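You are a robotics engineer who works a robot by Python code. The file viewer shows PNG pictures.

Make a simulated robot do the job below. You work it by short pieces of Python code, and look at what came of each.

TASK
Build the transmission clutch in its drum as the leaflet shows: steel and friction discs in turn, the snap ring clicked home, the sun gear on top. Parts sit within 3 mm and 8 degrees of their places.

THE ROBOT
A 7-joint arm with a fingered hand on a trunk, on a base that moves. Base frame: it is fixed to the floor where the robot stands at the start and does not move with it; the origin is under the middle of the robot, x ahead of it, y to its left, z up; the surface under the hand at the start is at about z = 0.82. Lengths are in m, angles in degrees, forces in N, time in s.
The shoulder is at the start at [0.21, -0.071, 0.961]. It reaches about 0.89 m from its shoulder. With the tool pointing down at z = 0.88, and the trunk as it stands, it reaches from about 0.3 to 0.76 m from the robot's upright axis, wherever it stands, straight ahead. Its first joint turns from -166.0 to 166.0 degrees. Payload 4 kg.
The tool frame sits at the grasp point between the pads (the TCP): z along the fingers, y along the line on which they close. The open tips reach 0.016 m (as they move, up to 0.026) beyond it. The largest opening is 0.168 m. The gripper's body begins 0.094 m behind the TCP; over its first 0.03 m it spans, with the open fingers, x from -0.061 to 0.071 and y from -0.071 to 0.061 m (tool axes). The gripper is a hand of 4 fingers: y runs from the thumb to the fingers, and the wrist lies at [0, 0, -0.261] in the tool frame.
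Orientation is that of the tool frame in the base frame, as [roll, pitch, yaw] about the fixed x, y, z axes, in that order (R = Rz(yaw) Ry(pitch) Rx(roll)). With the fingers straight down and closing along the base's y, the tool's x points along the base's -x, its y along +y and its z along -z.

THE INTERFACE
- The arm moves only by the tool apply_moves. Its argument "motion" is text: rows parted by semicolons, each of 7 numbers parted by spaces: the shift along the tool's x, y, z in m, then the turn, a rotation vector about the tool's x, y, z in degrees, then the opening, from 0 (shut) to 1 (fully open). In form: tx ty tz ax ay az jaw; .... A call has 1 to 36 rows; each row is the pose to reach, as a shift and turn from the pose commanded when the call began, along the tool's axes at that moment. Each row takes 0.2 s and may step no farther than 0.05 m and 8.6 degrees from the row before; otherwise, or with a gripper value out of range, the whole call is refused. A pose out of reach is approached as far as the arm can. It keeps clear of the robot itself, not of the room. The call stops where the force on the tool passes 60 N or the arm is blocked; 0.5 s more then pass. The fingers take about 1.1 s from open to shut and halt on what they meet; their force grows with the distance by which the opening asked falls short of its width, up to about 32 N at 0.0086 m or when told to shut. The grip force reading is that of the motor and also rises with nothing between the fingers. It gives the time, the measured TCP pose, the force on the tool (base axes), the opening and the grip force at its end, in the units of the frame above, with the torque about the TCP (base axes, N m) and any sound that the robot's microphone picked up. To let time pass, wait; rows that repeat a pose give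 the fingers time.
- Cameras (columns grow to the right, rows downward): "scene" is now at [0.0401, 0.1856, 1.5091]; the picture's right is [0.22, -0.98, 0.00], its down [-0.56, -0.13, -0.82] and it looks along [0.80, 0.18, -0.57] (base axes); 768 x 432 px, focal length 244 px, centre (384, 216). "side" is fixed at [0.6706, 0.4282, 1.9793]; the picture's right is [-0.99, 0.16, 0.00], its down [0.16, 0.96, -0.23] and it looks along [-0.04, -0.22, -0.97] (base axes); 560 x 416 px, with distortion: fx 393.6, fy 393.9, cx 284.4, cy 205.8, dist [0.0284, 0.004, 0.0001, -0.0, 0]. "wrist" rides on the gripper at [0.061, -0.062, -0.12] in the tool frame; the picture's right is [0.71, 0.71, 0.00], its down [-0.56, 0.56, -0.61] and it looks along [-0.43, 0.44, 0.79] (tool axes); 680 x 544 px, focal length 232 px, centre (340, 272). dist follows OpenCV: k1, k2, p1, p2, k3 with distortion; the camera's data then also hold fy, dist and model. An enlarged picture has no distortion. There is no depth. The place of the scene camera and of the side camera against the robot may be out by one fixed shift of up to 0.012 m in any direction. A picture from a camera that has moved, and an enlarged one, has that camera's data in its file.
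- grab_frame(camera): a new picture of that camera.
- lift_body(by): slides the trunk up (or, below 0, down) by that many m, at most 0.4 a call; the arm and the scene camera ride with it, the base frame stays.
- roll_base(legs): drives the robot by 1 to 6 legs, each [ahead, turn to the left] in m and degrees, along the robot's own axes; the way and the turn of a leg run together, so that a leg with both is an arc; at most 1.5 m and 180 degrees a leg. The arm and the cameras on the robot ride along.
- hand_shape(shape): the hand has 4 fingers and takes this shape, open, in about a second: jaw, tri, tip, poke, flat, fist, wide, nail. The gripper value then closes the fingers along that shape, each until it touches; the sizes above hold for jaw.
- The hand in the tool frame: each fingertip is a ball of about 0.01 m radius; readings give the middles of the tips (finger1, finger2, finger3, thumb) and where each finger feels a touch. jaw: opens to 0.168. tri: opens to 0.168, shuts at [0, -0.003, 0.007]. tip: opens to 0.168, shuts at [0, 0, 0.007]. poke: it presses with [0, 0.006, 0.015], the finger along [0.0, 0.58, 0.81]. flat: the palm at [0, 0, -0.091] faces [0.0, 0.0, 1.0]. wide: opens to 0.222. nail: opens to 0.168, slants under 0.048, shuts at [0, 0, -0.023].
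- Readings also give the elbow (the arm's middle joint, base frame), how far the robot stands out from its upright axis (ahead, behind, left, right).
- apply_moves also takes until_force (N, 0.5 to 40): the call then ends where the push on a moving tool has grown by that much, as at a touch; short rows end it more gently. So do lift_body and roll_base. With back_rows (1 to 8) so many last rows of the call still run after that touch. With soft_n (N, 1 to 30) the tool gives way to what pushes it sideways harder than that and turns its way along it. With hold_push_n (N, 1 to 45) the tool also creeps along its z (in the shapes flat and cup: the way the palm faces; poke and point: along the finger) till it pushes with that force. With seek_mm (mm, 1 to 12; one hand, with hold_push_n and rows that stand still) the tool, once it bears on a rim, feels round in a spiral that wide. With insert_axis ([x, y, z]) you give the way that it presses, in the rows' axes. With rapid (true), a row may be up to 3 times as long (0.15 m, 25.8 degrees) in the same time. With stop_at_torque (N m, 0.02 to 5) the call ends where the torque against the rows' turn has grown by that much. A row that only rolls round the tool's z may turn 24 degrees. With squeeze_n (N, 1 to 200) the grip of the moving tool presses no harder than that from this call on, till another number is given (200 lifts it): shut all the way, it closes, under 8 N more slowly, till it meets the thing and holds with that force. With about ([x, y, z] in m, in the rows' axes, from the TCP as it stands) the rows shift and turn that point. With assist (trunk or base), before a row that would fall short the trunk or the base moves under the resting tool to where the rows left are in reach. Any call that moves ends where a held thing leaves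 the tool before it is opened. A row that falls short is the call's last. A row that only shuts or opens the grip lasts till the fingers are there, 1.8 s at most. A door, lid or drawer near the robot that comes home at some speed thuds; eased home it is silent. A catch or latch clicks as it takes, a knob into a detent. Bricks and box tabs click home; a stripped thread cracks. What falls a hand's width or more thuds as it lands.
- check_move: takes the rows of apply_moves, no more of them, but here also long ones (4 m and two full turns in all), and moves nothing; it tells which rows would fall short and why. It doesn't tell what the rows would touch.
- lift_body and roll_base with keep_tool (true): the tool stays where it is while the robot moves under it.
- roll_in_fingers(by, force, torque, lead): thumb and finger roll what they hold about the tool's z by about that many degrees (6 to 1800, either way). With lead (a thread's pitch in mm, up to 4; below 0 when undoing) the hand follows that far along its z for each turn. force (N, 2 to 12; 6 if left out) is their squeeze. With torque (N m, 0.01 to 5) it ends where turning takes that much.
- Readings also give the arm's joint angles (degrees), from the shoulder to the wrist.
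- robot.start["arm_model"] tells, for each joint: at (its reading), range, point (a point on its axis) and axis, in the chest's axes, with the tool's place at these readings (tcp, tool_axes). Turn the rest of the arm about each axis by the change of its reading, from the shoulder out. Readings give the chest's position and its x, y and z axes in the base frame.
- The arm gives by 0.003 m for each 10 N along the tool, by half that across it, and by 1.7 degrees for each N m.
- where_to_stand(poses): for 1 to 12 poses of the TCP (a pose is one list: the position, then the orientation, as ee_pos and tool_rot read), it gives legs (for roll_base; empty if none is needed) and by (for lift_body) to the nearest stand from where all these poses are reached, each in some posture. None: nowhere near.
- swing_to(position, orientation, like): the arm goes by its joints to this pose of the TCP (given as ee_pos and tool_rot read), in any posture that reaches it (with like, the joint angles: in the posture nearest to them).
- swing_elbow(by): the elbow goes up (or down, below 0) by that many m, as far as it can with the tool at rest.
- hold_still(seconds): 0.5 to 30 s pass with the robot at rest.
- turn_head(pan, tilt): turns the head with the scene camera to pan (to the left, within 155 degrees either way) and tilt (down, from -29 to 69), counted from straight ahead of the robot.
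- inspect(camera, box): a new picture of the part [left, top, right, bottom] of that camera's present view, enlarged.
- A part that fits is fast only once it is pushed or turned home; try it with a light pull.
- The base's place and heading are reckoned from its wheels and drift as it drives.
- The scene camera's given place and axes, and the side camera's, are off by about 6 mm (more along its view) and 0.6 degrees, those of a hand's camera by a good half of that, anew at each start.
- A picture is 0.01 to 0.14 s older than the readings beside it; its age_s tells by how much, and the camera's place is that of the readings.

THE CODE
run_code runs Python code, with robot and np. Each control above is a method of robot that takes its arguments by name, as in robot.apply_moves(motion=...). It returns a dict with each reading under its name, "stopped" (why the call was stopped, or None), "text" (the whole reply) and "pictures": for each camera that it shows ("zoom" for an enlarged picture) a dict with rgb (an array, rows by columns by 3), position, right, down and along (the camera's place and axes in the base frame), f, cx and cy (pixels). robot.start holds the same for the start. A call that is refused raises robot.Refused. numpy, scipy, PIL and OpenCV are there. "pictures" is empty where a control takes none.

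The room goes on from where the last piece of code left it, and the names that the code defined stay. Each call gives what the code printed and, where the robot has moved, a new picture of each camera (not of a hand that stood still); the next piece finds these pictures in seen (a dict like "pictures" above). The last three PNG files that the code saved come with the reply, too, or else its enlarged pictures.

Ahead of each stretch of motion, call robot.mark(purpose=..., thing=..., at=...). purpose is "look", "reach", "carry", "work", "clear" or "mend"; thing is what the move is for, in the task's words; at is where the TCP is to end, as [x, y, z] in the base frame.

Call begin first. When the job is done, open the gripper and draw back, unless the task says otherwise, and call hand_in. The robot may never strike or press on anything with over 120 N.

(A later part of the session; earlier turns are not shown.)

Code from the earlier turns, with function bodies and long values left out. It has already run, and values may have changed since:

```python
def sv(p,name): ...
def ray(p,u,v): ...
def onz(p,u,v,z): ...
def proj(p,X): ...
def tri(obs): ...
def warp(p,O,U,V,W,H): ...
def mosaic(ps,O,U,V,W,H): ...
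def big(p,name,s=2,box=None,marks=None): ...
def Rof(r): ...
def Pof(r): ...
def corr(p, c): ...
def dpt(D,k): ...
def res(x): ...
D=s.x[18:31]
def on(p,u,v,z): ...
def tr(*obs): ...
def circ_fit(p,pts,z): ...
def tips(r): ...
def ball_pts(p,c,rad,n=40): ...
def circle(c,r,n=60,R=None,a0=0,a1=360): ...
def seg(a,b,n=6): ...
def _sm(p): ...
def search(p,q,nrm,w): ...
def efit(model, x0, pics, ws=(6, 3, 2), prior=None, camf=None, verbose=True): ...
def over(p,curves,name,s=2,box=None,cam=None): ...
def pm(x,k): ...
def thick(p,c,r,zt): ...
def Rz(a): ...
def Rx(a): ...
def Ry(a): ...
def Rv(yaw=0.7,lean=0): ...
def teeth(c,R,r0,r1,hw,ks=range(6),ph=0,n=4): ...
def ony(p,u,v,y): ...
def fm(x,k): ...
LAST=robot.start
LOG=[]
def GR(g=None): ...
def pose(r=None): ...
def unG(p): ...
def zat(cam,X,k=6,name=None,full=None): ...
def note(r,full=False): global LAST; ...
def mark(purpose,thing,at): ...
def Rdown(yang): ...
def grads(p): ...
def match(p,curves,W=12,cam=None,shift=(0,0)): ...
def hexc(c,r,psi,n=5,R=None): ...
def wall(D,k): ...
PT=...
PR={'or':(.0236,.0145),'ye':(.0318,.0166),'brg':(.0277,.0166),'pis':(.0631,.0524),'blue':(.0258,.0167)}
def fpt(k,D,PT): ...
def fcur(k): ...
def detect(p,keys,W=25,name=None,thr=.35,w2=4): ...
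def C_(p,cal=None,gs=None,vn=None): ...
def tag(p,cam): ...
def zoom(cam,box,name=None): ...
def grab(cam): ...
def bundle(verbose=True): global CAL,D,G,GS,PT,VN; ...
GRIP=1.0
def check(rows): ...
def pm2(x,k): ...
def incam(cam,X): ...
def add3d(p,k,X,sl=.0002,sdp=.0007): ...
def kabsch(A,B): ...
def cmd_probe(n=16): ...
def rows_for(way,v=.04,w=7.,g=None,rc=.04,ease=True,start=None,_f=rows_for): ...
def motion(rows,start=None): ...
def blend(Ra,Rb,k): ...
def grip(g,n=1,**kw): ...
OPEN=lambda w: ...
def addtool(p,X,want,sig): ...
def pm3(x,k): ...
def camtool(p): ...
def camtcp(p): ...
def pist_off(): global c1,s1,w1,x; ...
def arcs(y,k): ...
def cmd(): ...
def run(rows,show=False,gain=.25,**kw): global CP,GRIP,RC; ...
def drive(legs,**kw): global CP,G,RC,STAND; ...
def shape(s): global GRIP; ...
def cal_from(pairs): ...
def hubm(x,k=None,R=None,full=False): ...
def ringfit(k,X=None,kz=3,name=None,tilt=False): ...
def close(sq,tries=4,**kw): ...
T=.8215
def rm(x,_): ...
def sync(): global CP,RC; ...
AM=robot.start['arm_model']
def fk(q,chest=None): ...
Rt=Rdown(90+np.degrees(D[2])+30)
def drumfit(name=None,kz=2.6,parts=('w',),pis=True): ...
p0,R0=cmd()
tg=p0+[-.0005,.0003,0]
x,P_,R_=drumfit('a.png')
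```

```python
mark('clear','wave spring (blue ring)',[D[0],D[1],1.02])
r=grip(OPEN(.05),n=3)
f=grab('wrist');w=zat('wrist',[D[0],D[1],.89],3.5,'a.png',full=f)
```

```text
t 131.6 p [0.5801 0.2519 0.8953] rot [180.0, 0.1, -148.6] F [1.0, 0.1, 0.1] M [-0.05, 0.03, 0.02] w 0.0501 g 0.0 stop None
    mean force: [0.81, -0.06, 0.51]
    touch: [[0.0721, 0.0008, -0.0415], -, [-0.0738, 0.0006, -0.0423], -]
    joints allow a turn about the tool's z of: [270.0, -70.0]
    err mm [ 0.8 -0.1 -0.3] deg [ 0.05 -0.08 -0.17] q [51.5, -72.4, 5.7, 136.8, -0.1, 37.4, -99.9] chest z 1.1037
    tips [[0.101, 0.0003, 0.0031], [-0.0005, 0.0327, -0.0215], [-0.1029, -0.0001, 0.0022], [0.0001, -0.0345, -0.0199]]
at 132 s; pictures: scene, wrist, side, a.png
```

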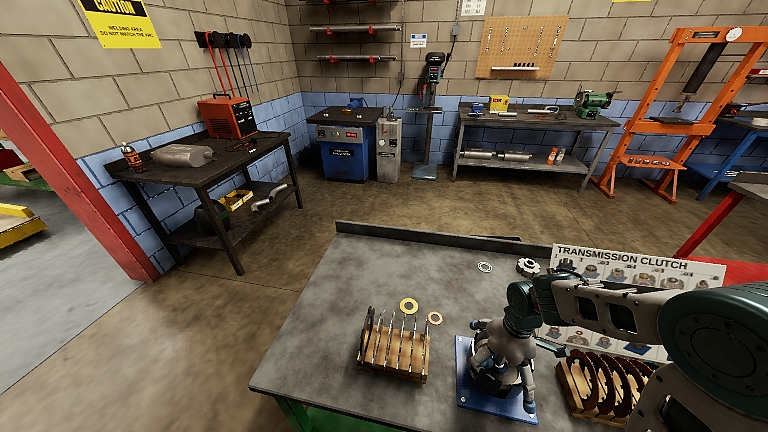

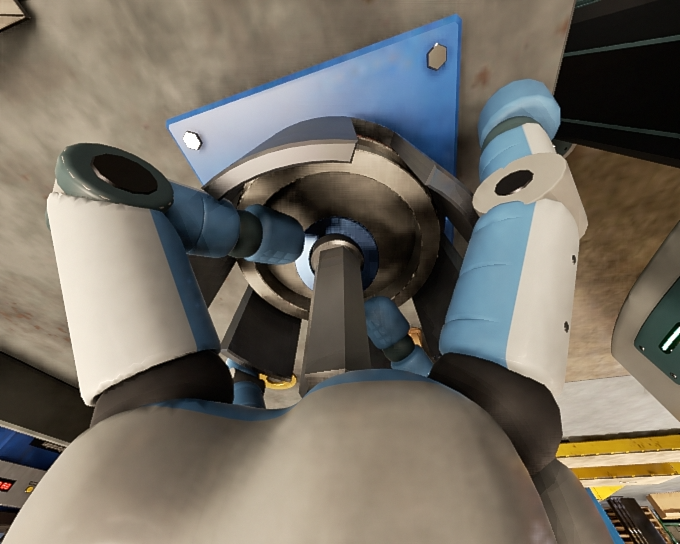

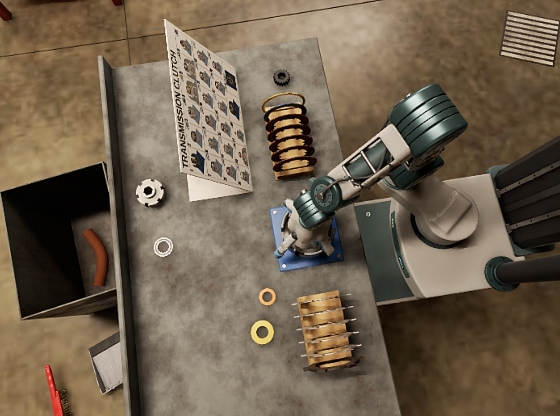

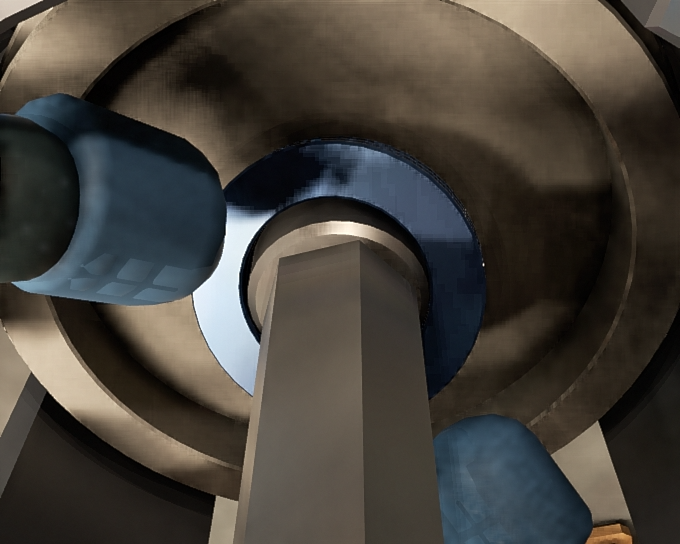

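```python
Y=PT['ye'].copy();p0,R0=cmd()
for h in (200,210,220):
    rows=rows_for([([p0[0],p0[1],1.02],R0),([Y[0]-.01,Y[1]-.02,1.03],Rdown(h)),([Y[0],Y[1],.87],Rdown(h))],v=.045,w=8,rc=.05)
    print(h,len(rows));check(rows)
# earlier nail readings
for L in LOG:
    if L.get('shape')=='nail' : print(L['clock'],L['gripper_width'],L['wrist_force'][2],round(L['ee_pos'][2],4),L['fingertips'],L.get('touch'))
```

```text
200 18
every row is in reach
fingertips at the last pose, as now bent (base frame): [[0.786, 0.452, 0.866], [0.719, 0.535, 0.891], [0.713, 0.643, 0.866], [0.782, 0.559, 0.888]]
210 19
every row is in reach
fingertips at the last pose, as now bent (base frame): [[0.802, 0.46, 0.866], [0.722, 0.53, 0.891], [0.697, 0.636, 0.866], [0.779, 0.565, 0.888]]
220 21
every row is in reach
fingertips at the last pose, as now bent (base frame): [[0.817, 0.47, 0.866], [0.725, 0.526, 0.891], [0.683, 0.625, 0.866], [0.776, 0.569, 0.888]]
74.3 0.1667 0.3 0.9142 [[0.1164, 0.0003, -0.0069], [0.0004, 0.0915, 0.0068], [-0.1156, 0.0, -0.0069], [-0.0007, -0.0928, 0.0077]] None
75.7 0.0837 -0.1 0.8856 [[0.1242, 0.0001, -0.0132], [-0.0001, 0.0532, 0.0073], [-0.1241, 0.0002, -0.0129], [0.0004, -0.0502, 0.007]] None
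76.4 0.0661 0.6 0.8857 [[0.1225, -0.0001, -0.0127], [-0.0003, 0.0418, -0.0003], [-0.1221, -0.0001, -0.0136], [-0.0005, -0.0419, -0.0013]] None
77.9 0.0616 -0.1 0.8472 [[0.1204, 0.0004, -0.0103], [0.0003, 0.0358, -0.0081], [-0.1215, -0.0002, -0.0102], [0.0, -0.0378, -0.0063]] None
79.1 0.0589 0.1 0.8352 [[0.1237, 0.0002, -0.012], [0.0, 0.0384, -0.0087], [-0.1242, -0.0002, -0.0127], [-0.0005, -0.0386, -0.0095]] None
81.1 0.0589 1.9 0.8216 [[0.1237, 0.0002, -0.012], [0.0004, 0.0389, -0.0108], [-0.1242, -0.0002, -0.0127], [-0.0005, -0.0386, -0.0095]] [None, [0.0009, 0.0381, 0.0007], None, None]
83.0 0.0115 0.9 0.8164 [[0.1236, 0.0001, -0.013], [-0.0007, 0.0163, -0.0229], [-0.1249, 0.0, -0.0125], [0.0006, -0.0153, -0.023]] [[0.1239, 0.0003, -0.0036], None, [-0.124, -0.0001, -0.0042], None]
85.0 0.0518 8.8 0.8191 [[0.1236, 0.0001, -0.013], [0.0004, 0.0358, -0.0188], [-0.1249, 0.0, -0.0125], [0.0001, -0.0361, -0.018]] [None, [0.0054, 0.0342, -0.0094], None, None]
86.5 0.0518 19.0 0.8151 [[0.1247, 0.0001, -0.0124], [0.0007, 0.0343, -0.02], [-0.1249, 0.0, -0.0125], [0.0001, -0.0361, -0.018]] [[0.1247, 0.0, -0.0051], [0.0033, 0.0348, -0.011], None, None]
88.3 0.0522 0.2 0.8285 [[0.1247, 0.0001, -0.0124], [0.0002, 0.0363, -0.0181], [-0.1249, 0.0, -0.0125], [0.0001, -0.0361, -0.018]] None
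89.8 0.0522 -0.1 0.8299 [[0.1247, 0.0001, -0.0124], [0.0002, 0.0363, -0.0181], [-0.1249, 0.0, -0.0125], [0.0001, -0.0361, -0.018]] None
91.7 0.0522 3.3 0.8149 [[0.1255, -0.0007, -0.0133], [0.0002, 0.0363, -0.0181], [-0.1247, 0.0, -0.0138], [0.0001, -0.0361, -0.018]] [[0.1249, 0.0008, -0.0062], None, [-0.125, 0.0, -0.0051], None]
93.0 0.0519 12.7 0.8118 [[0.1269, 0.0, -0.0163], [-0.0002, 0.0347, -0.0179], [-0.1247, 0.0, -0.0138], [-0.0006, -0.0348, -0.0198]] [[0.1269, -0.0007, -0.0075], [0.0053, 0.0331, -0.0079], [-0.1245, -0.0007, -0.0074], None]
94.5 0.0424 16.8 0.8117 [[0.1282, 0.0001, -0.0168], [0.0001, 0.0302, -0.0244], [-0.1262, 0.0006, -0.0137], [0.0, -0.0311, -0.0228]] [[0.1278, -0.0003, -0.0098], [-0.0013, 0.026, -0.0154], [-0.1267, -0.0004, -0.0068], [0.0005, -0.0254, -0.0155]]
96.3 0.0409 -1.1 0.8391 [[0.1047, 0.0004, 0.0009], [0.0, 0.0291, -0.0235], [-0.1052, 0.0002, 0.0018], [0.0001, -0.0293, -0.0226]] [None, [-0.0022, 0.0257, -0.0141], None, [0.0036, -0.0255, -0.0135]]
99.5 0.0409 -0.2 1.1241 [[0.101, 0.0003, 0.0031], [0.0, 0.0291, -0.0235], [-0.1016, -0.0006, 0.0029], [0.0001, -0.0293, -0.0226]] [None, [-0.0021, 0.0259, -0.0145], None, [0.0038, -0.0259, -0.0125]]
120.9 0.0408 -1.1 1.1235 [[0.101, 0.0003, 0.0031], [0.0, 0.0291, -0.0235], [-0.1016, -0.0006, 0.0029], [0.0001, -0.0293, -0.0226]] [None, [-0.0028, 0.0243, -0.0146], None, [0.003, -0.0267, -0.0132]]
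122.8 0.0408 -0.6 1.125 [[0.101, 0.0003, 0.0031], [0.0, 0.0291, -0.0235], [-0.1016, -0.0006, 0.0029], [0.0001, -0.0293, -0.0226]] [None, [-0.0039, 0.0244, -0.0141], None, [0.0024, -0.0266, -0.0129]]
124.4 0.0402 -1.7 0.985 [[0.101, 0.0003, 0.0031], [0.0, 0.0291, -0.0235], [-0.1016, -0.0006, 0.0029], [0.0001, -0.0293, -0.0226]] [None, [-0.0025, 0.0255, -0.0138], None, [0.004, -0.0265, -0.0126]]
127.2 0.0402 -0.3 0.923 [[0.101, 0.0003, 0.0031], [0.0, 0.0291, -0.0235], [-0.1016, -0.0006, 0.0029], [0.0001, -0.0293, -0.0226]] [None, [-0.0033, 0.0248, -0.0148], None, [0.0045, -0.0263, -0.0133]]
129.9 0.0402 0.8 0.8956 [[0.101, 0.0003, 0.0031], [0.0, 0.0291, -0.0235], [-0.1029, -0.0001, 0.0022], [0.0001, -0.0293, -0.0226]] [[0.073, -0.0001, -0.0421], [-0.0033, 0.0247, -0.0134], [-0.0732, 0.001, -0.0408], [0.0039, -0.0268, -0.0128]]
131.6 0.0501 0.1 0.8953 [[0.101, 0.0003, 0.0031], [-0.0005, 0.0327, -0.0215], [-0.1029, -0.0001, 0.0022], [0.0001, -0.0345, -0.0199]] [[0.0721, 0.0008, -0.0415], None, [-0.0738, 0.0006, -0.0423], None]
at 132 s; pictures: scene, wrist, side
```

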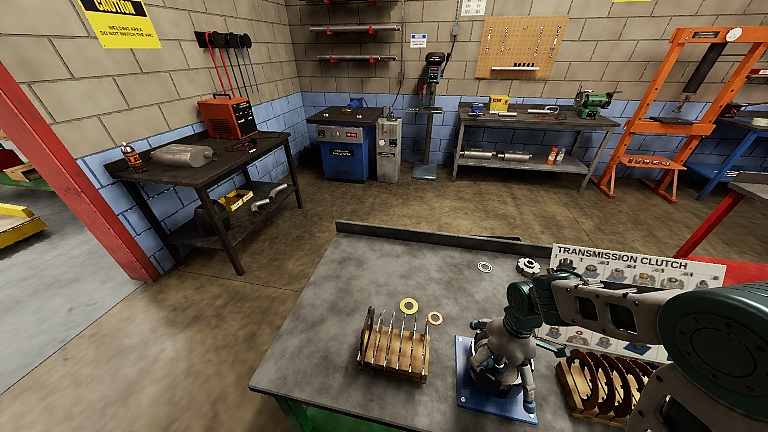

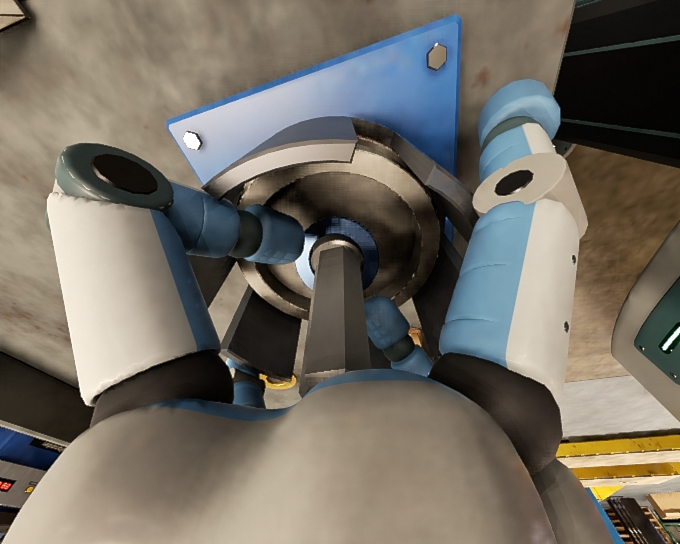

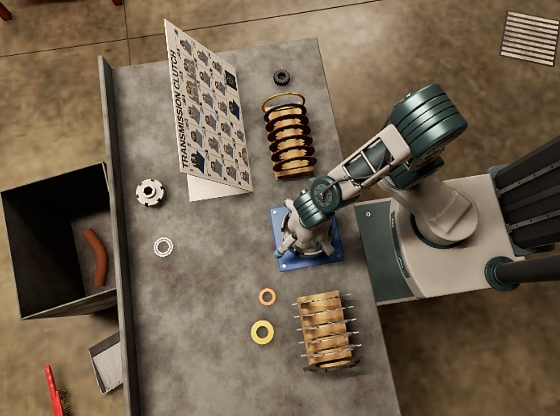

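```python
Y=PT['ye'].copy();p0,R0=cmd();Ry_=Rdown(220)
mark('reach','yellow washer',[Y[0],Y[1],T-.008])
rows=rows_for([([p0[0],p0[1],.94],R0)],v=.02,ease=False)
rows2=rows_for([([p0[0],p0[1],1.035],R0),([Y[0],Y[1]-.01,1.035],Ry_),([Y[0],Y[1],.85],Ry_)],v=.045,w=8,rc=.05,start=rows[-1][:2],g=(GRIP,OPEN(.0545)))
a=np.array([q[0] for q in rows+rows2]);print(a.round(3))
r=run(rows+rows2,show=True)
x,w,off=ringfit('ye',None,3.5,'a.png')
```

```text
[[0.579 0.252 0.91 ]
 [0.579 0.252 0.925]
 [0.579 0.252 0.94 ]
 [0.579 0.252 0.963]
 [0.58  0.253 1.004]
 [0.585 0.261 1.029]
 [0.596 0.277 1.035]
 [0.609 0.295 1.035]
 [0.622 0.313 1.035]
 [0.635 0.332 1.035]
 [0.648 0.35  1.035]
 [0.66  0.369 1.035]
 [0.673 0.387 1.035]
 [0.686 0.406 1.035]
 [0.699 0.424 1.035]
 [0.712 0.443 1.035]
 [0.725 0.461 1.035]
 [0.737 0.479 1.033]
 [0.744 0.491 1.016]
 [0.747 0.496 0.98 ]
 [0.747 0.498 0.938]
 [0.747 0.5   0.895]
 [0.747 0.502 0.863]
 [0.747 0.503 0.85 ]]
t 137.2 p [0.7443 0.5039 0.8476] rot [179.6, 0.2, -49.3] F [0.2, -0.1, -0.1] M [0.0, -0.04, -0.01] w 0.0536 g 0.2 stop None
    joints allow a turn about the tool's z of: [360.0, -20.0]
    err mm [-2.2  1.  -2.4] deg [-0.1   0.44 -0.09] q [55.3, -93.8, 83.4, 8.0, -11.5, 89.0, -170.4] chest z 1.084
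    tips [[0.1235, 0.0001, -0.0123], [-0.0004, 0.0364, -0.0159], [-0.1236, 0.0, -0.012], [0.0001, -0.0362, -0.0161]]
n [88] med 0.39
ye at [0.751  0.5025 0.8275] in tool mm [ 4.7 -4.5 19.3] tcp(cam) [0.7446 0.5032 0.8469]
at 137 s; pictures: scene, wrist, side, a.png
```

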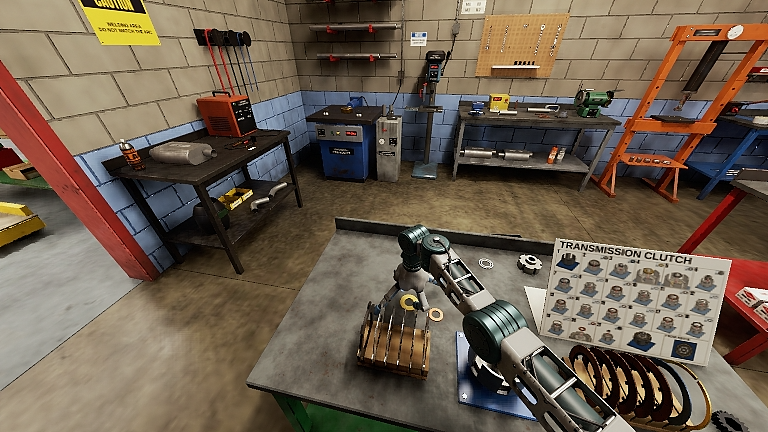

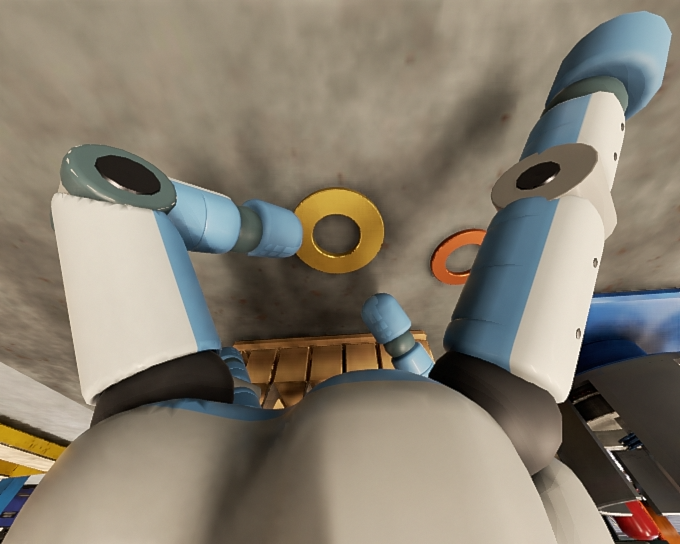

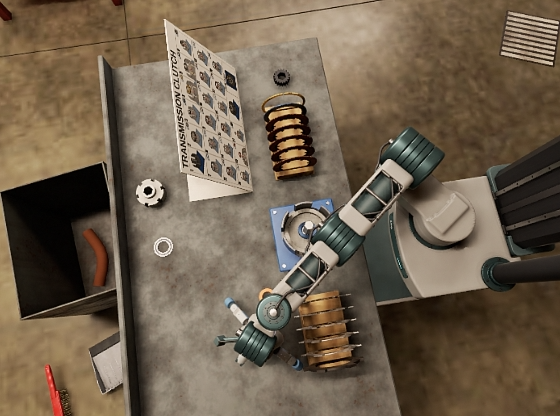

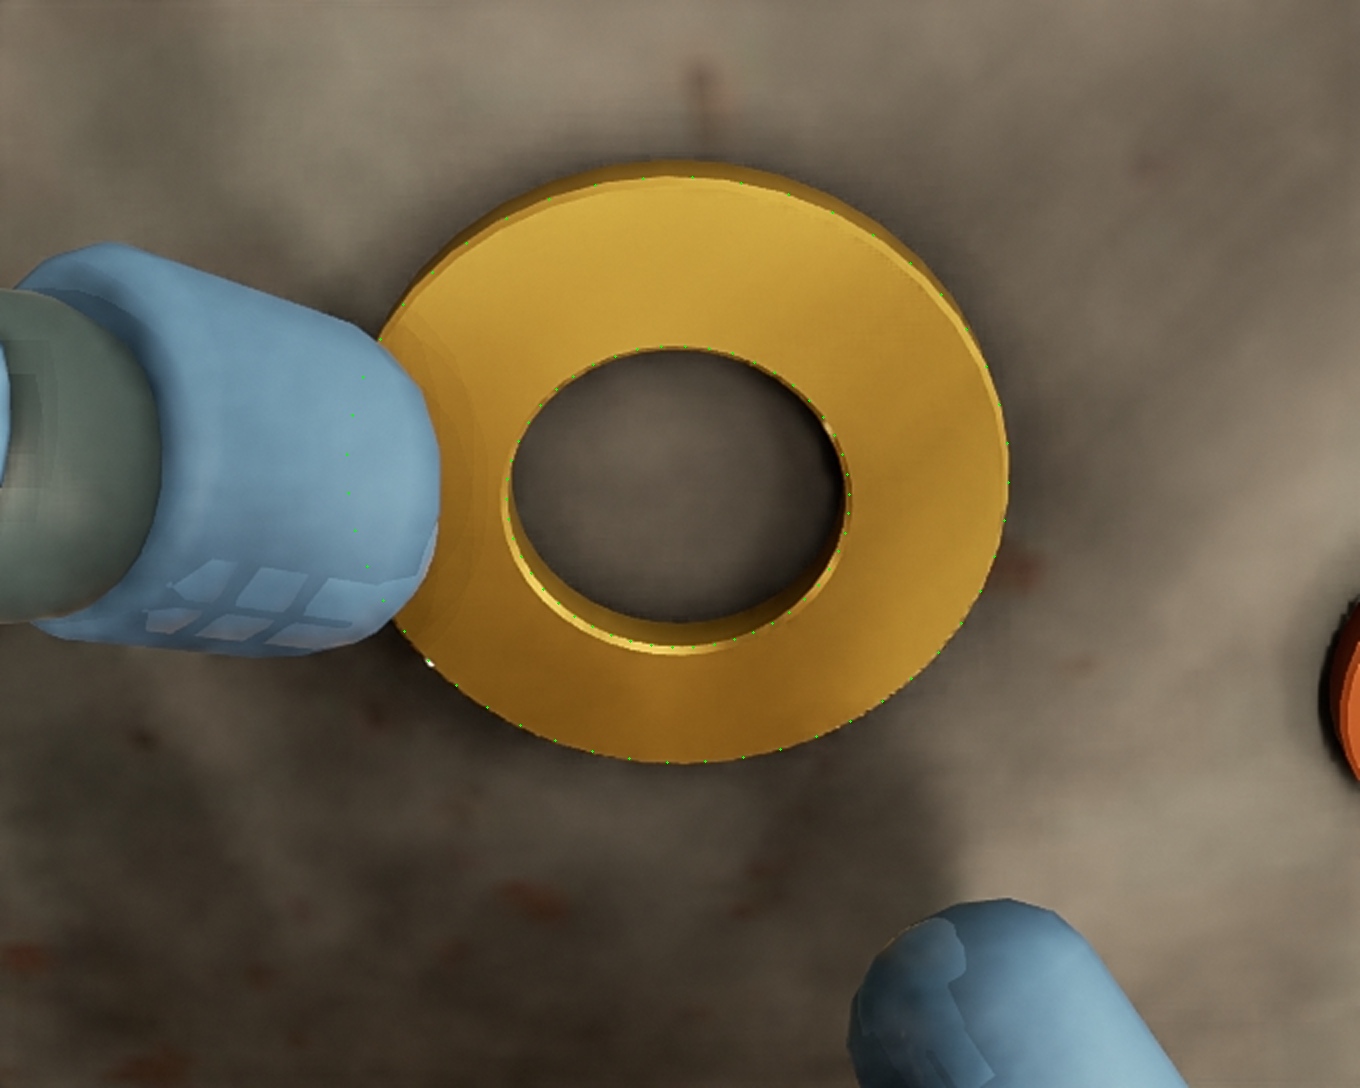

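```python
print(AM); print(LAST['text']); print(robot.start['chest position'], robot.start['trunk travel'] if 'trunk travel' in robot.start else [k for k in robot.start])
print(fk(LAST['joint angles']))
```

```text
{'at': [25.34, -65.31, -9.77, 85.97, -0.32, 103.79, -49.72], 'range': [[-164.0, 164.0], [-135.0, 135.0], [-84.0, 118.0], [2.0, 147.0], [-84.0, 84.0], [-115.0, 115.0], [-172.0, 172.0]], 'point': [[0.06, 0.0, -0.1597], [0.21, -0.0711, -0.0797], [0.21, -0.0711, 0.0001], [0.2031, -0.0769, 0.2646], [0.3539, 0.0495, 0.35], [0.4094, 0.0966, 0.3679], [0.4095, 0.0965, 0.2979]], 'axis': [[0.0, 0.0, -1.0], [0.0, 0.0, -1.0], [-0.6424, 0.7664, 0.0], [-0.6424, 0.7664, 0.0], [0.1828, 0.1533, -0.9711], [-0.6465, 0.7629, -0.0013], [0.001, -0.0008, -1.0]], 'slides': [False, False, False, False, False, False, False], 'tcp': [0.4097, 0.0963, 0.1071], 'tool_axes': [[-1.0, 0.0001, -0.001], [0.0001, 1.0, -0.0008], [0.001, -0.0008, -1.0]]}
clock: 137.2
ee_pos: [0.7483, 0.5483, 0.8476]
tool_rot: [179.6, 0.2, -49.3]
wrist_force: [0.2, -0.1, -0.1]
ft_torque: [0.0, -0.04, -0.01]
gripper_width: 0.0536
grip_force: 0.2
shape: nail
fingertips: [[0.1235, 0.0001, -0.0123], [-0.0004, 0.0364, -0.0159], [-0.1236, 0.0, -0.012], [0.0001, -0.0362, -0.0161]]
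joint angles: [55.3, -93.8, 83.4, 8.0, -11.5, 89.0, -170.4]
elbow: [0.5366, 0.357, 1.0812]
joints allow a turn about the tool's z of: [360.0, -20.0]
trunk travel left (down, up): [-0.588, 0.002]
robot x, y, heading: [0.1771, 0.3247, 0.4]
stands out: [0.69, 0.255, 0.328, 0.267]
chest position: [0.1759, 0.3246, 1.084]
chest axes: [[1.0, 0.0087, 0.0003], [-0.0087, 1.0, -0.0001], [-0.0003, 0.0001, 1.0]]
head pan, tilt: [12.7, 35.1]
[0.0007, -0.0008, 1.0412] ['stopped', 'text', 'clock', 'ee_pos', 'tool_rot', 'wrist_force', 'ft_torque', 'gripper_width', 'grip_force', 'shape', 'fingertips', 'joint angles', 'elbow', 'trunk travel left (down, up)', 'robot x, y, heading', 'stands out', 'chest position', 'chest axes', 'head pan, tilt', 'pictures', 'arm_model']
(array([ 0.5738,  0.2173, -0.2373]), array([[ 0.648 , -0.7616, -0.0079],
       [-0.7616, -0.648 , -0.0017],
       [-0.0038,  0.0071, -1.    ]]), array([[ 0.06  ,  0.    , -0.1597],
       [ 0.1544, -0.1365, -0.0797],
       [ 0.1544, -0.1365,  0.0001],
       [ 0.3615,  0.0282, -0.0055],
       [ 0.5277,  0.1603,  0.0253],
       [ 0.5758,  0.2178,  0.0235],
       [ 0.5753,  0.2176, -0.0465]]))
at 137 s; pictures: none, as the robot has not moved
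```

```python
sync();p0,R0=cmd();print(p0)
tg=np.array([.7502,.5027,.830])
r=run(rows_for([(tg,Ry_)],v=.012),show=True)
def ringfit2(k,X,zt,kz=3,name=None):
    # radii free, plane fixed in height
    f=grab('wrist');X=np.array(X,float);w=zat('wrist',X,kz,full=f)
    m=lambda x,_:[circle([x[0],x[1],zt],r,64) for r in x[2:4]]
    x=efit(m,[X[0],X[1],*PR[k]],[w],ws=(14,7,3,2));P_,R_=camtcp(f)
    print(k,'at',x,'in tool mm',(R_.T@(np.r_[x[:2],zt]-P_)*1000).round(1),'tcp(cam)',P_)
    if name: over(w,m(x,0),name,2)
    return x,P_,R_
x,w,off=ringfit('ye',[.751,.5025,.827],3,'a.png'); x2,P_,R_=ringfit2('ye',x,T+.004)
```

```text
[0.7445 0.5036 0.8472]
t 138.3 p [0.7515 0.5017 0.8315] rot [179.7, 0.1, -49.3] F [-0.3, 0.0, -0.8] M [0.0, -0.01, 0.01] w 0.0536 g 0.1 stop None
    joints allow a turn about the tool's z of: [360.0, -10.0]
    err mm [ 1.3 -1.   1.5] deg [-0.12  0.29 -0.09] q [53.6, -91.8, 87.1, 3.5, -9.9, 89.5, -172.2] chest z 1.0815
    tips [[0.1235, 0.0001, -0.0123], [-0.0004, 0.0364, -0.0159], [-0.1236, 0.0, -0.012], [0.0001, -0.0362, -0.0161]]
n [91] med 0.56
ye at [0.7507 0.5021 0.8279] in tool mm [-1.5  0.9  3. ] tcp(cam) [0.7523 0.5015 0.8309]
n [120] med 0.23
ye at [0.749  0.5024 0.0325 0.0167] in tool mm [-2.8  2.   5.4] tcp(cam) [0.7523 0.5015 0.8309]
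at 138 s; pictures: scene, wrist, side, a.png
```

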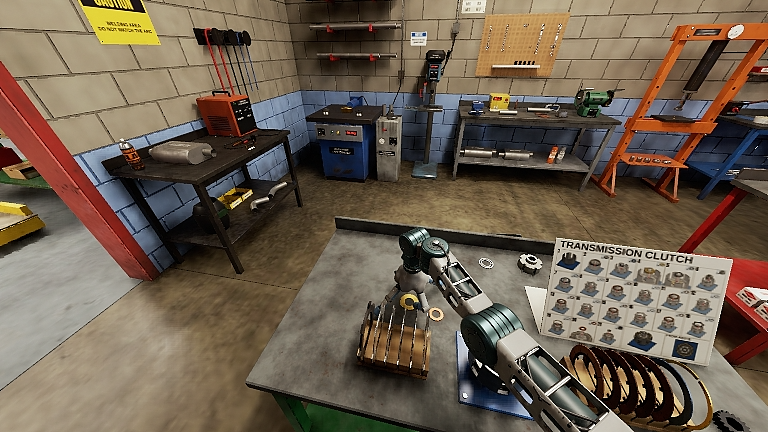

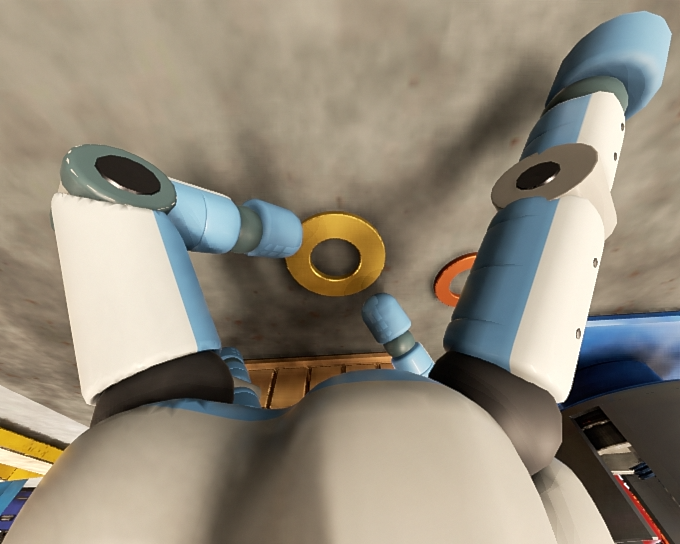

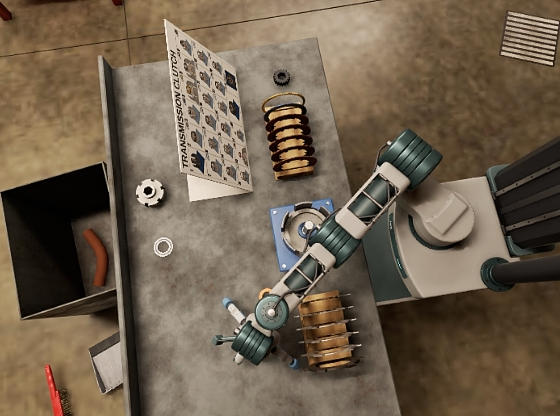

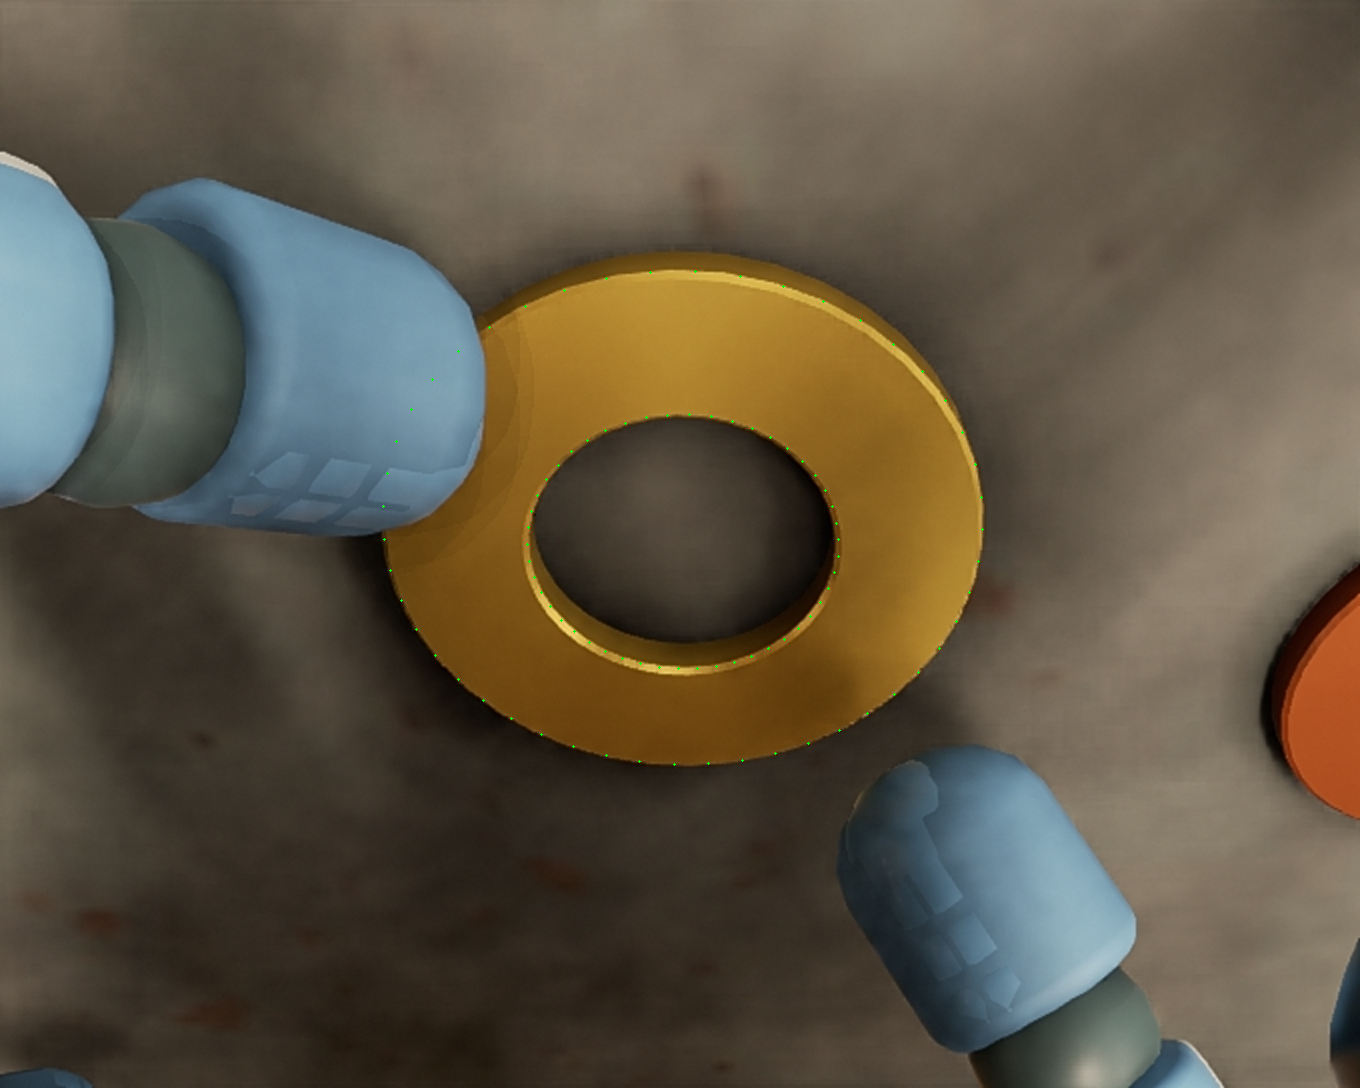

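```python
PR['ye']=(.0325,.0167);sync();p0,R0=cmd();print(p0)
tg=p0+[-.003,.0008,0];Ry_=Rdown(218)
r=run(rows_for([([tg[0],tg[1],.8265],Ry_),([tg[0],tg[1],.812],Ry_)],v=.003,rc=0),show=True,until_force=5)
x,w,off=ringfit('ye',[.749,.5025,.8255],3,'a.png')
```

```text
[0.7519 0.5016 0.8312]
t 140.7 p [0.7493 0.502  0.8167] rot [180.0, 0.1, -51.2] F [0.1, -0.3, 2.8] M [-0.04, 0.05, 0.01] w 0.0537 g 0.0 stop stopped in row 9: the force on the tool changed by as much as was asked; the commanded pose now lies on the row's line, as far along as the tool got
    touch: [-, [-0.0017, 0.0315, -0.0086], -, [-0.0019, -0.0324, -0.0095]]
    joints allow a turn about the tool's z of: [360.0, 0.0]
    stopped in row 9: the force on the tool changed by as much as was asked; the commanded pose now lies on the row's line, as far along as the tool got
    err mm [ 0.4 -0.4  4.7] deg [0.08 0.06 0.01] q [54.4, -93.3, 89.7, 1.3, -5.9, 88.9, -173.6] chest z 1.0813
    tips [[0.1252, 0.0002, -0.0139], [-0.0004, 0.0364, -0.0159], [-0.1241, 0.0007, -0.0128], [0.0001, -0.0362, -0.0161]]
n [91] med 0.24
ye at [0.7483 0.5024 0.8263] in tool mm [-0.8  0.  -9.2] tcp(cam) [0.7488 0.5018 0.8171]
at 141 s; pictures: scene, wrist, side, a.png
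```

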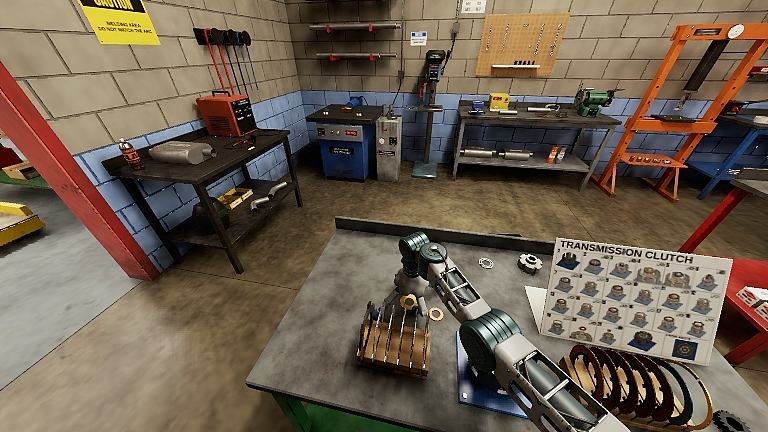

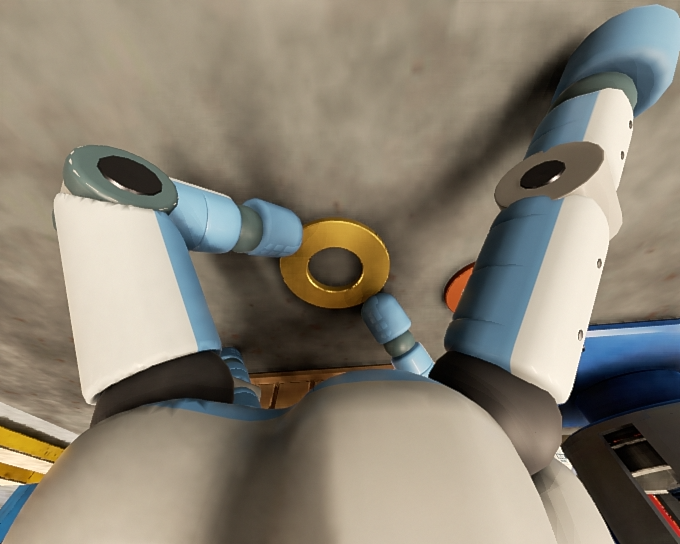

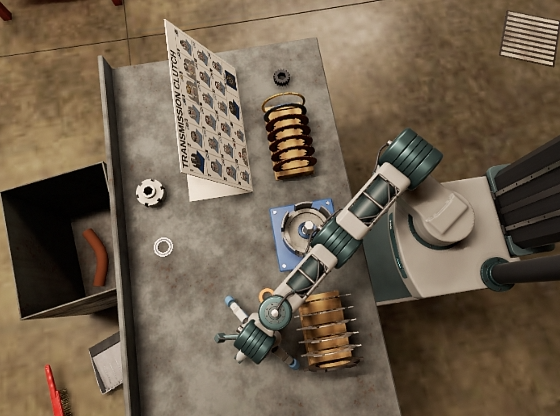

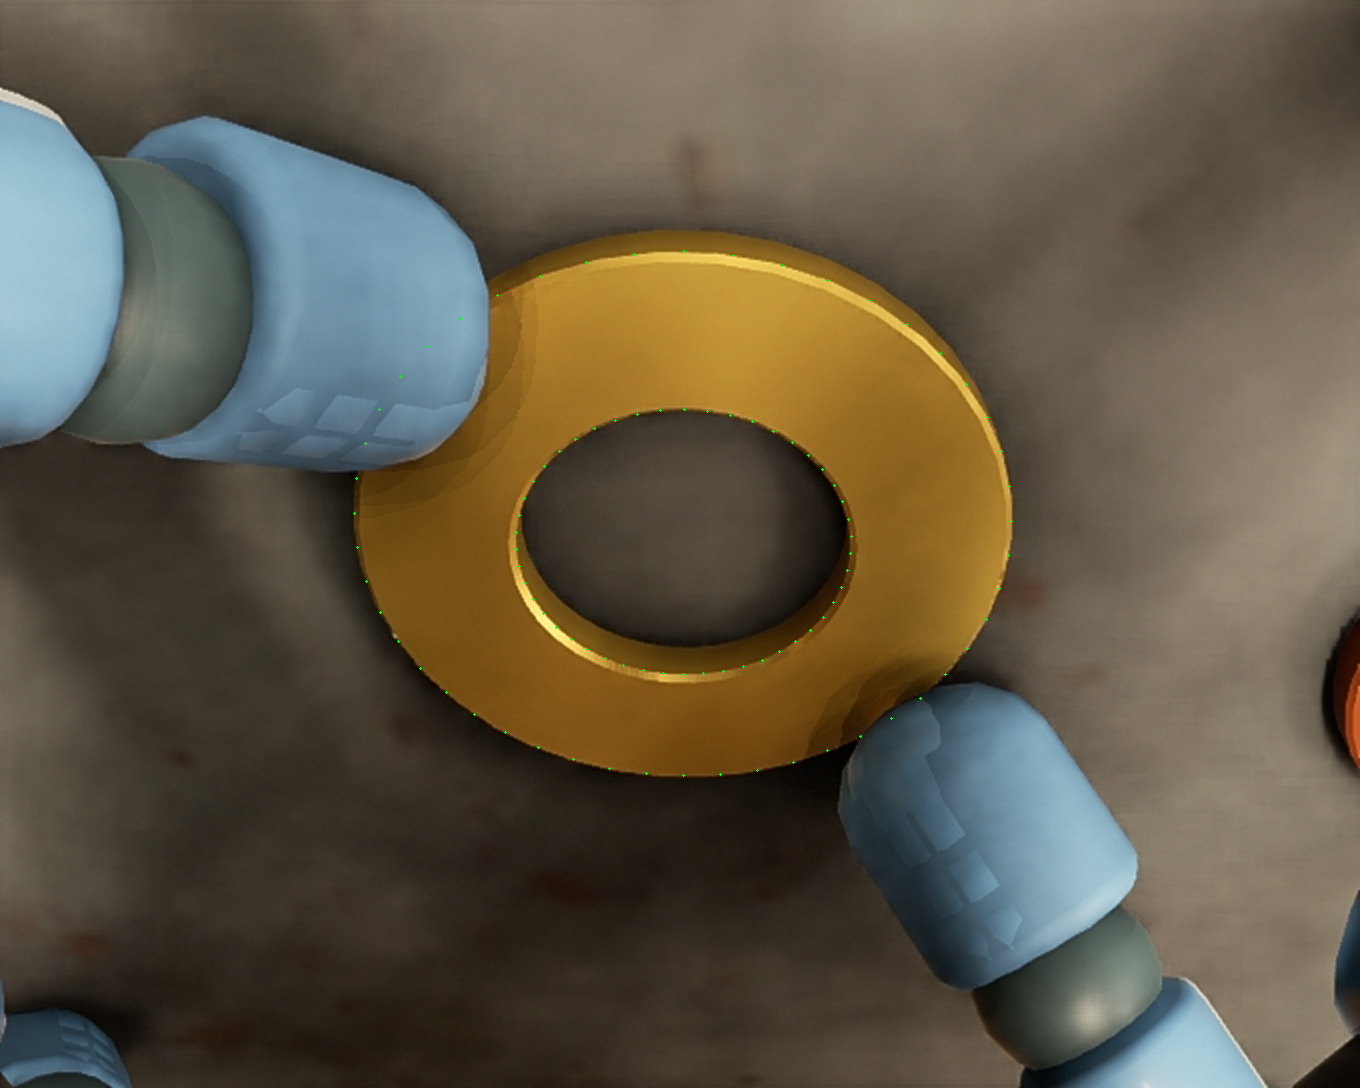

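```python
r=grip(GRIP,n=4,hold_push_n=14)
r=grip(0.0,n=3,hold_push_n=14,squeeze_n=5)
x,w,off=ringfit('ye',[.7485,.5025,.8258],3,'a.png')
```

```text
t 141.7 p [0.7481 0.5019 0.8152] rot [-179.6, 0.3, -51.1] F [0.0, -0.9, 10.1] M [-0.04, 0.09, 0.05] w 0.0536 g 0.1 stop None
    mean force: [0.09, -0.21, 7.99]
    touch: [-, [-0.0013, 0.0324, -0.01], [-0.1239, 0.0006, -0.0043], [-0.0006, -0.0318, -0.0097]]
    out of reach, approached as far as the arm can: row 2 (row 2: joint 4, 7 at its end (1 is at the shoulder); short by 0.0 m and 0.0 degrees)
    joints allow a turn about the tool's z of: [360.0, 0.0]
    err mm [-0.8 -0.5 -1.5] deg [ 0.48 -0.13  0.11] q [54.8, -93.7, 89.7, 1.7, -6.2, 88.3, -173.4] chest z 1.0815
    tips [[0.1252, 0.0002, -0.0139], [-0.0004, 0.0364, -0.0159], [-0.1241, 0.0007, -0.0128], [0.0001, -0.0362, -0.0161]]
t 142.4 p [0.7492 0.5027 0.8175] rot [-179.5, 0.2, -51.1] F [-1.4, -1.2, 11.0] M [-0.02, 0.02, 0.05] w 0.0529 g 5.2 stop None
    touch: [[0.1228, 0.0001, -0.0037], [-0.001, 0.0316, -0.009], [-0.1228, 0.0, -0.0032], [-0.0012, -0.0323, -0.0086]]
    out of reach, approached as far as the arm can: row 1 (row 1: joint 4, 7 at its end (1 is at the shoulder); short by 0.0 m and 0.0 degrees)
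    joints allow a turn about the tool's z of: [360.0, 0.0]
    err mm [1.1 0.8 2.3] deg [ 0.22 -0.21  0.05] q [54.9, -93.7, 89.9, 1.2, -5.9, 88.5, -173.6] chest z 1.0806
    tips [[0.1233, -0.0003, -0.0124], [-0.0006, 0.0358, -0.0183], [-0.1218, 0.0, -0.0107], [0.0003, -0.0342, -0.0172]]
n [87] med 0.24
ye at [0.7484 0.5036 0.8264] in tool mm [-0.9 -0.1 -9.8] tcp(cam) [0.7489 0.5029 0.8166]
at 142 s; pictures: scene, wrist, side, a.png
```

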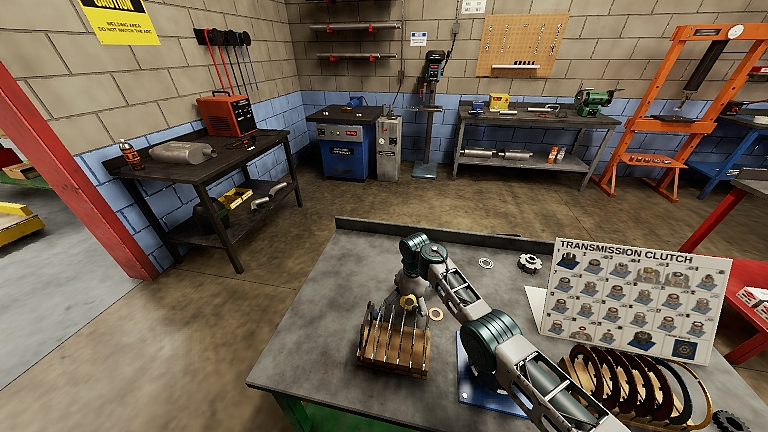

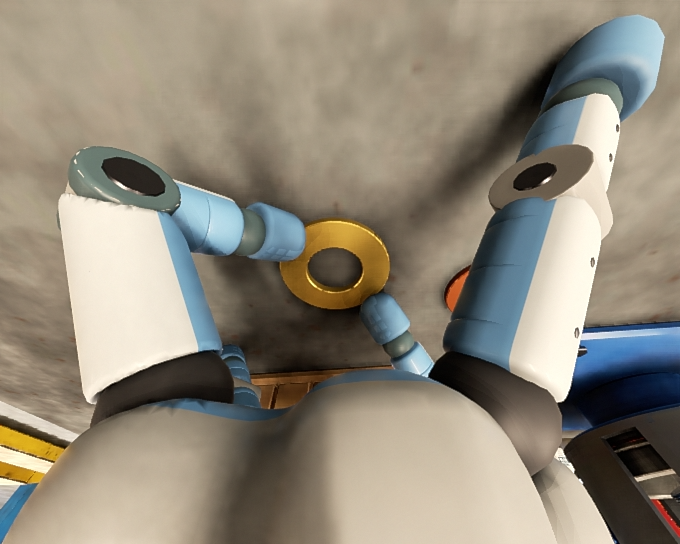

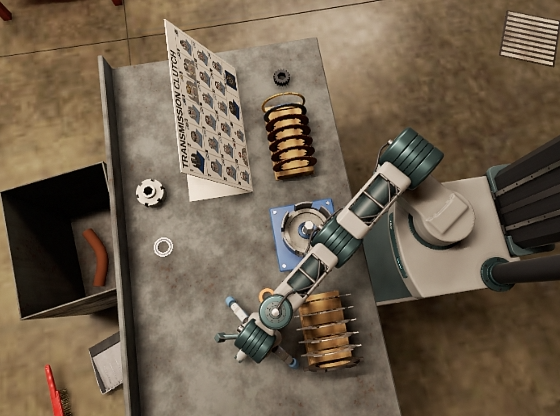

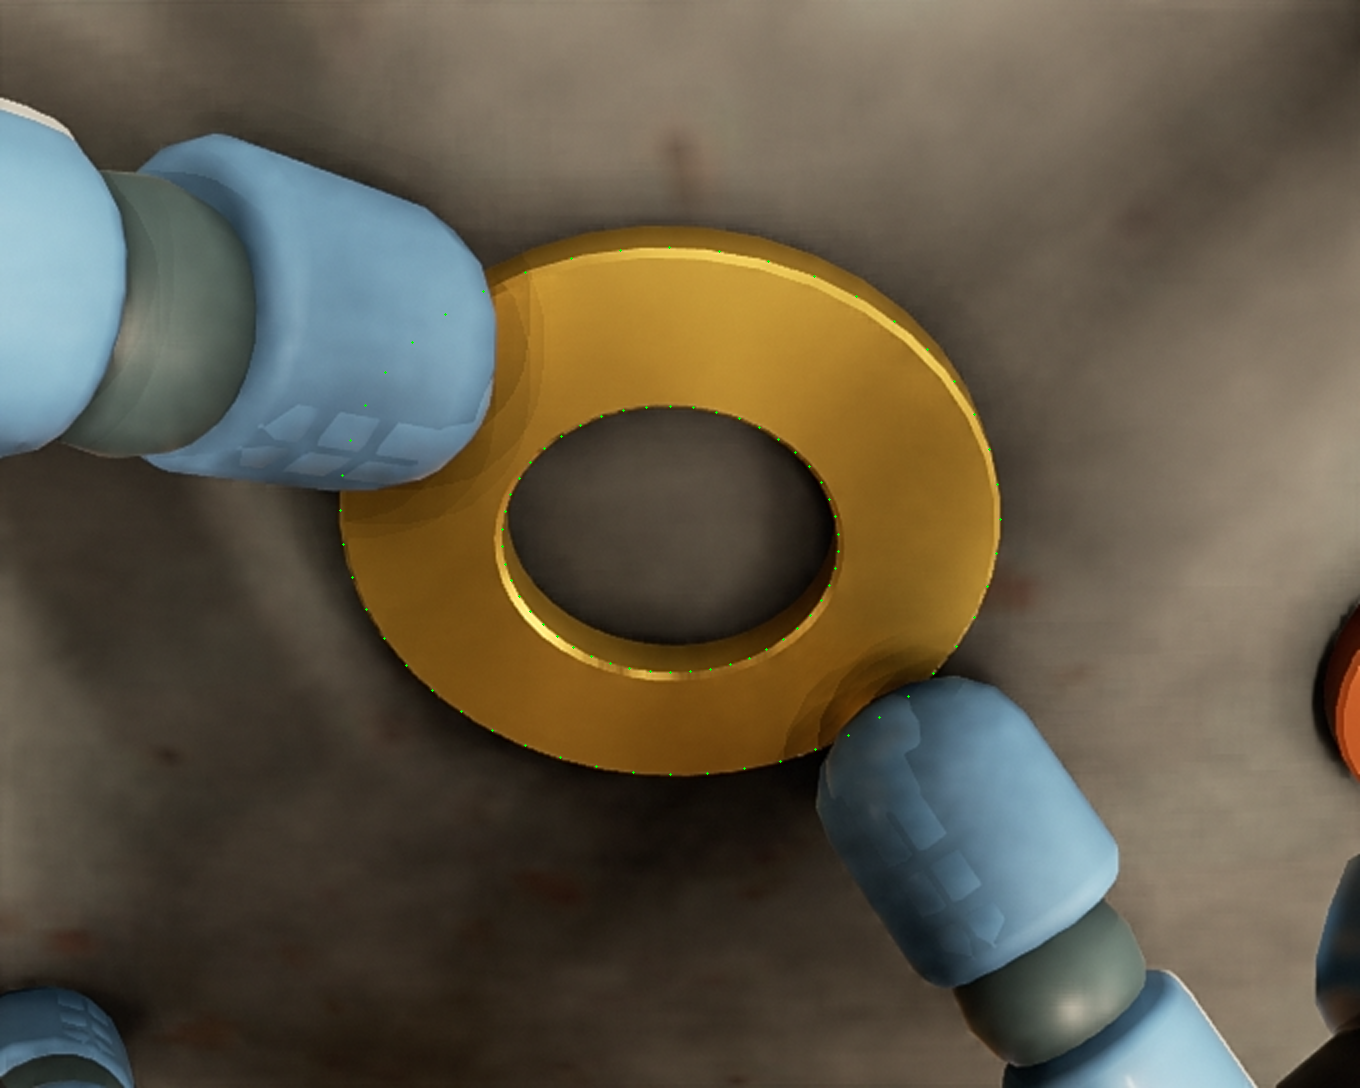

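```python
mark('carry','yellow washer',[D[0],D[1],.896])
p0,R0=cmd();Ry_=Rdown(217)
r=run([(p0+[0,0,dz],blend(R0,Ry_,min(1,dz/.03)),0.) for dz in (.004,.01,.018,.028,.04,.055)],show=True)
sync();p,R=pose();x,w,off=ringfit('ye',p+R@[-.001,0,-.0098],3,'a.png',tilt=True)
```

```text
t 144.2 p [0.748  0.5023 0.8646] rot [179.9, -0.6, -52.4] F [0.3, 0.3, -2.2] M [-0.01, -0.01, -0.02] w 0.0528 g 4.7 stop None
    touch: [-, [-0.0027, 0.0322, -0.0078], -, [-0.0008, -0.0321, -0.0071]]
    joints allow a turn about the tool's z of: [340.0, -70.0]
    err mm [-1.2 -0.4 -7.9] deg [-0.54 -0.28 -0.19] q [50.6, -86.1, 80.8, 8.6, -36.2, 91.0, -145.5] chest z 1.0811
    tips [[0.1059, 0.0, 0.0008], [-0.0004, 0.0339, -0.0183], [-0.105, 0.0005, 0.0009], [0.0007, -0.0332, -0.018]]
n [83] med 0.24
ye at [ 0.7468  0.5042  0.8735 -0.0023  0.0066] in tool mm [-1.2 -0.2 -9. ] tcp(cam) [0.7474 0.5031 0.8645]
at 144 s; pictures: scene, wrist, side, a.png
```

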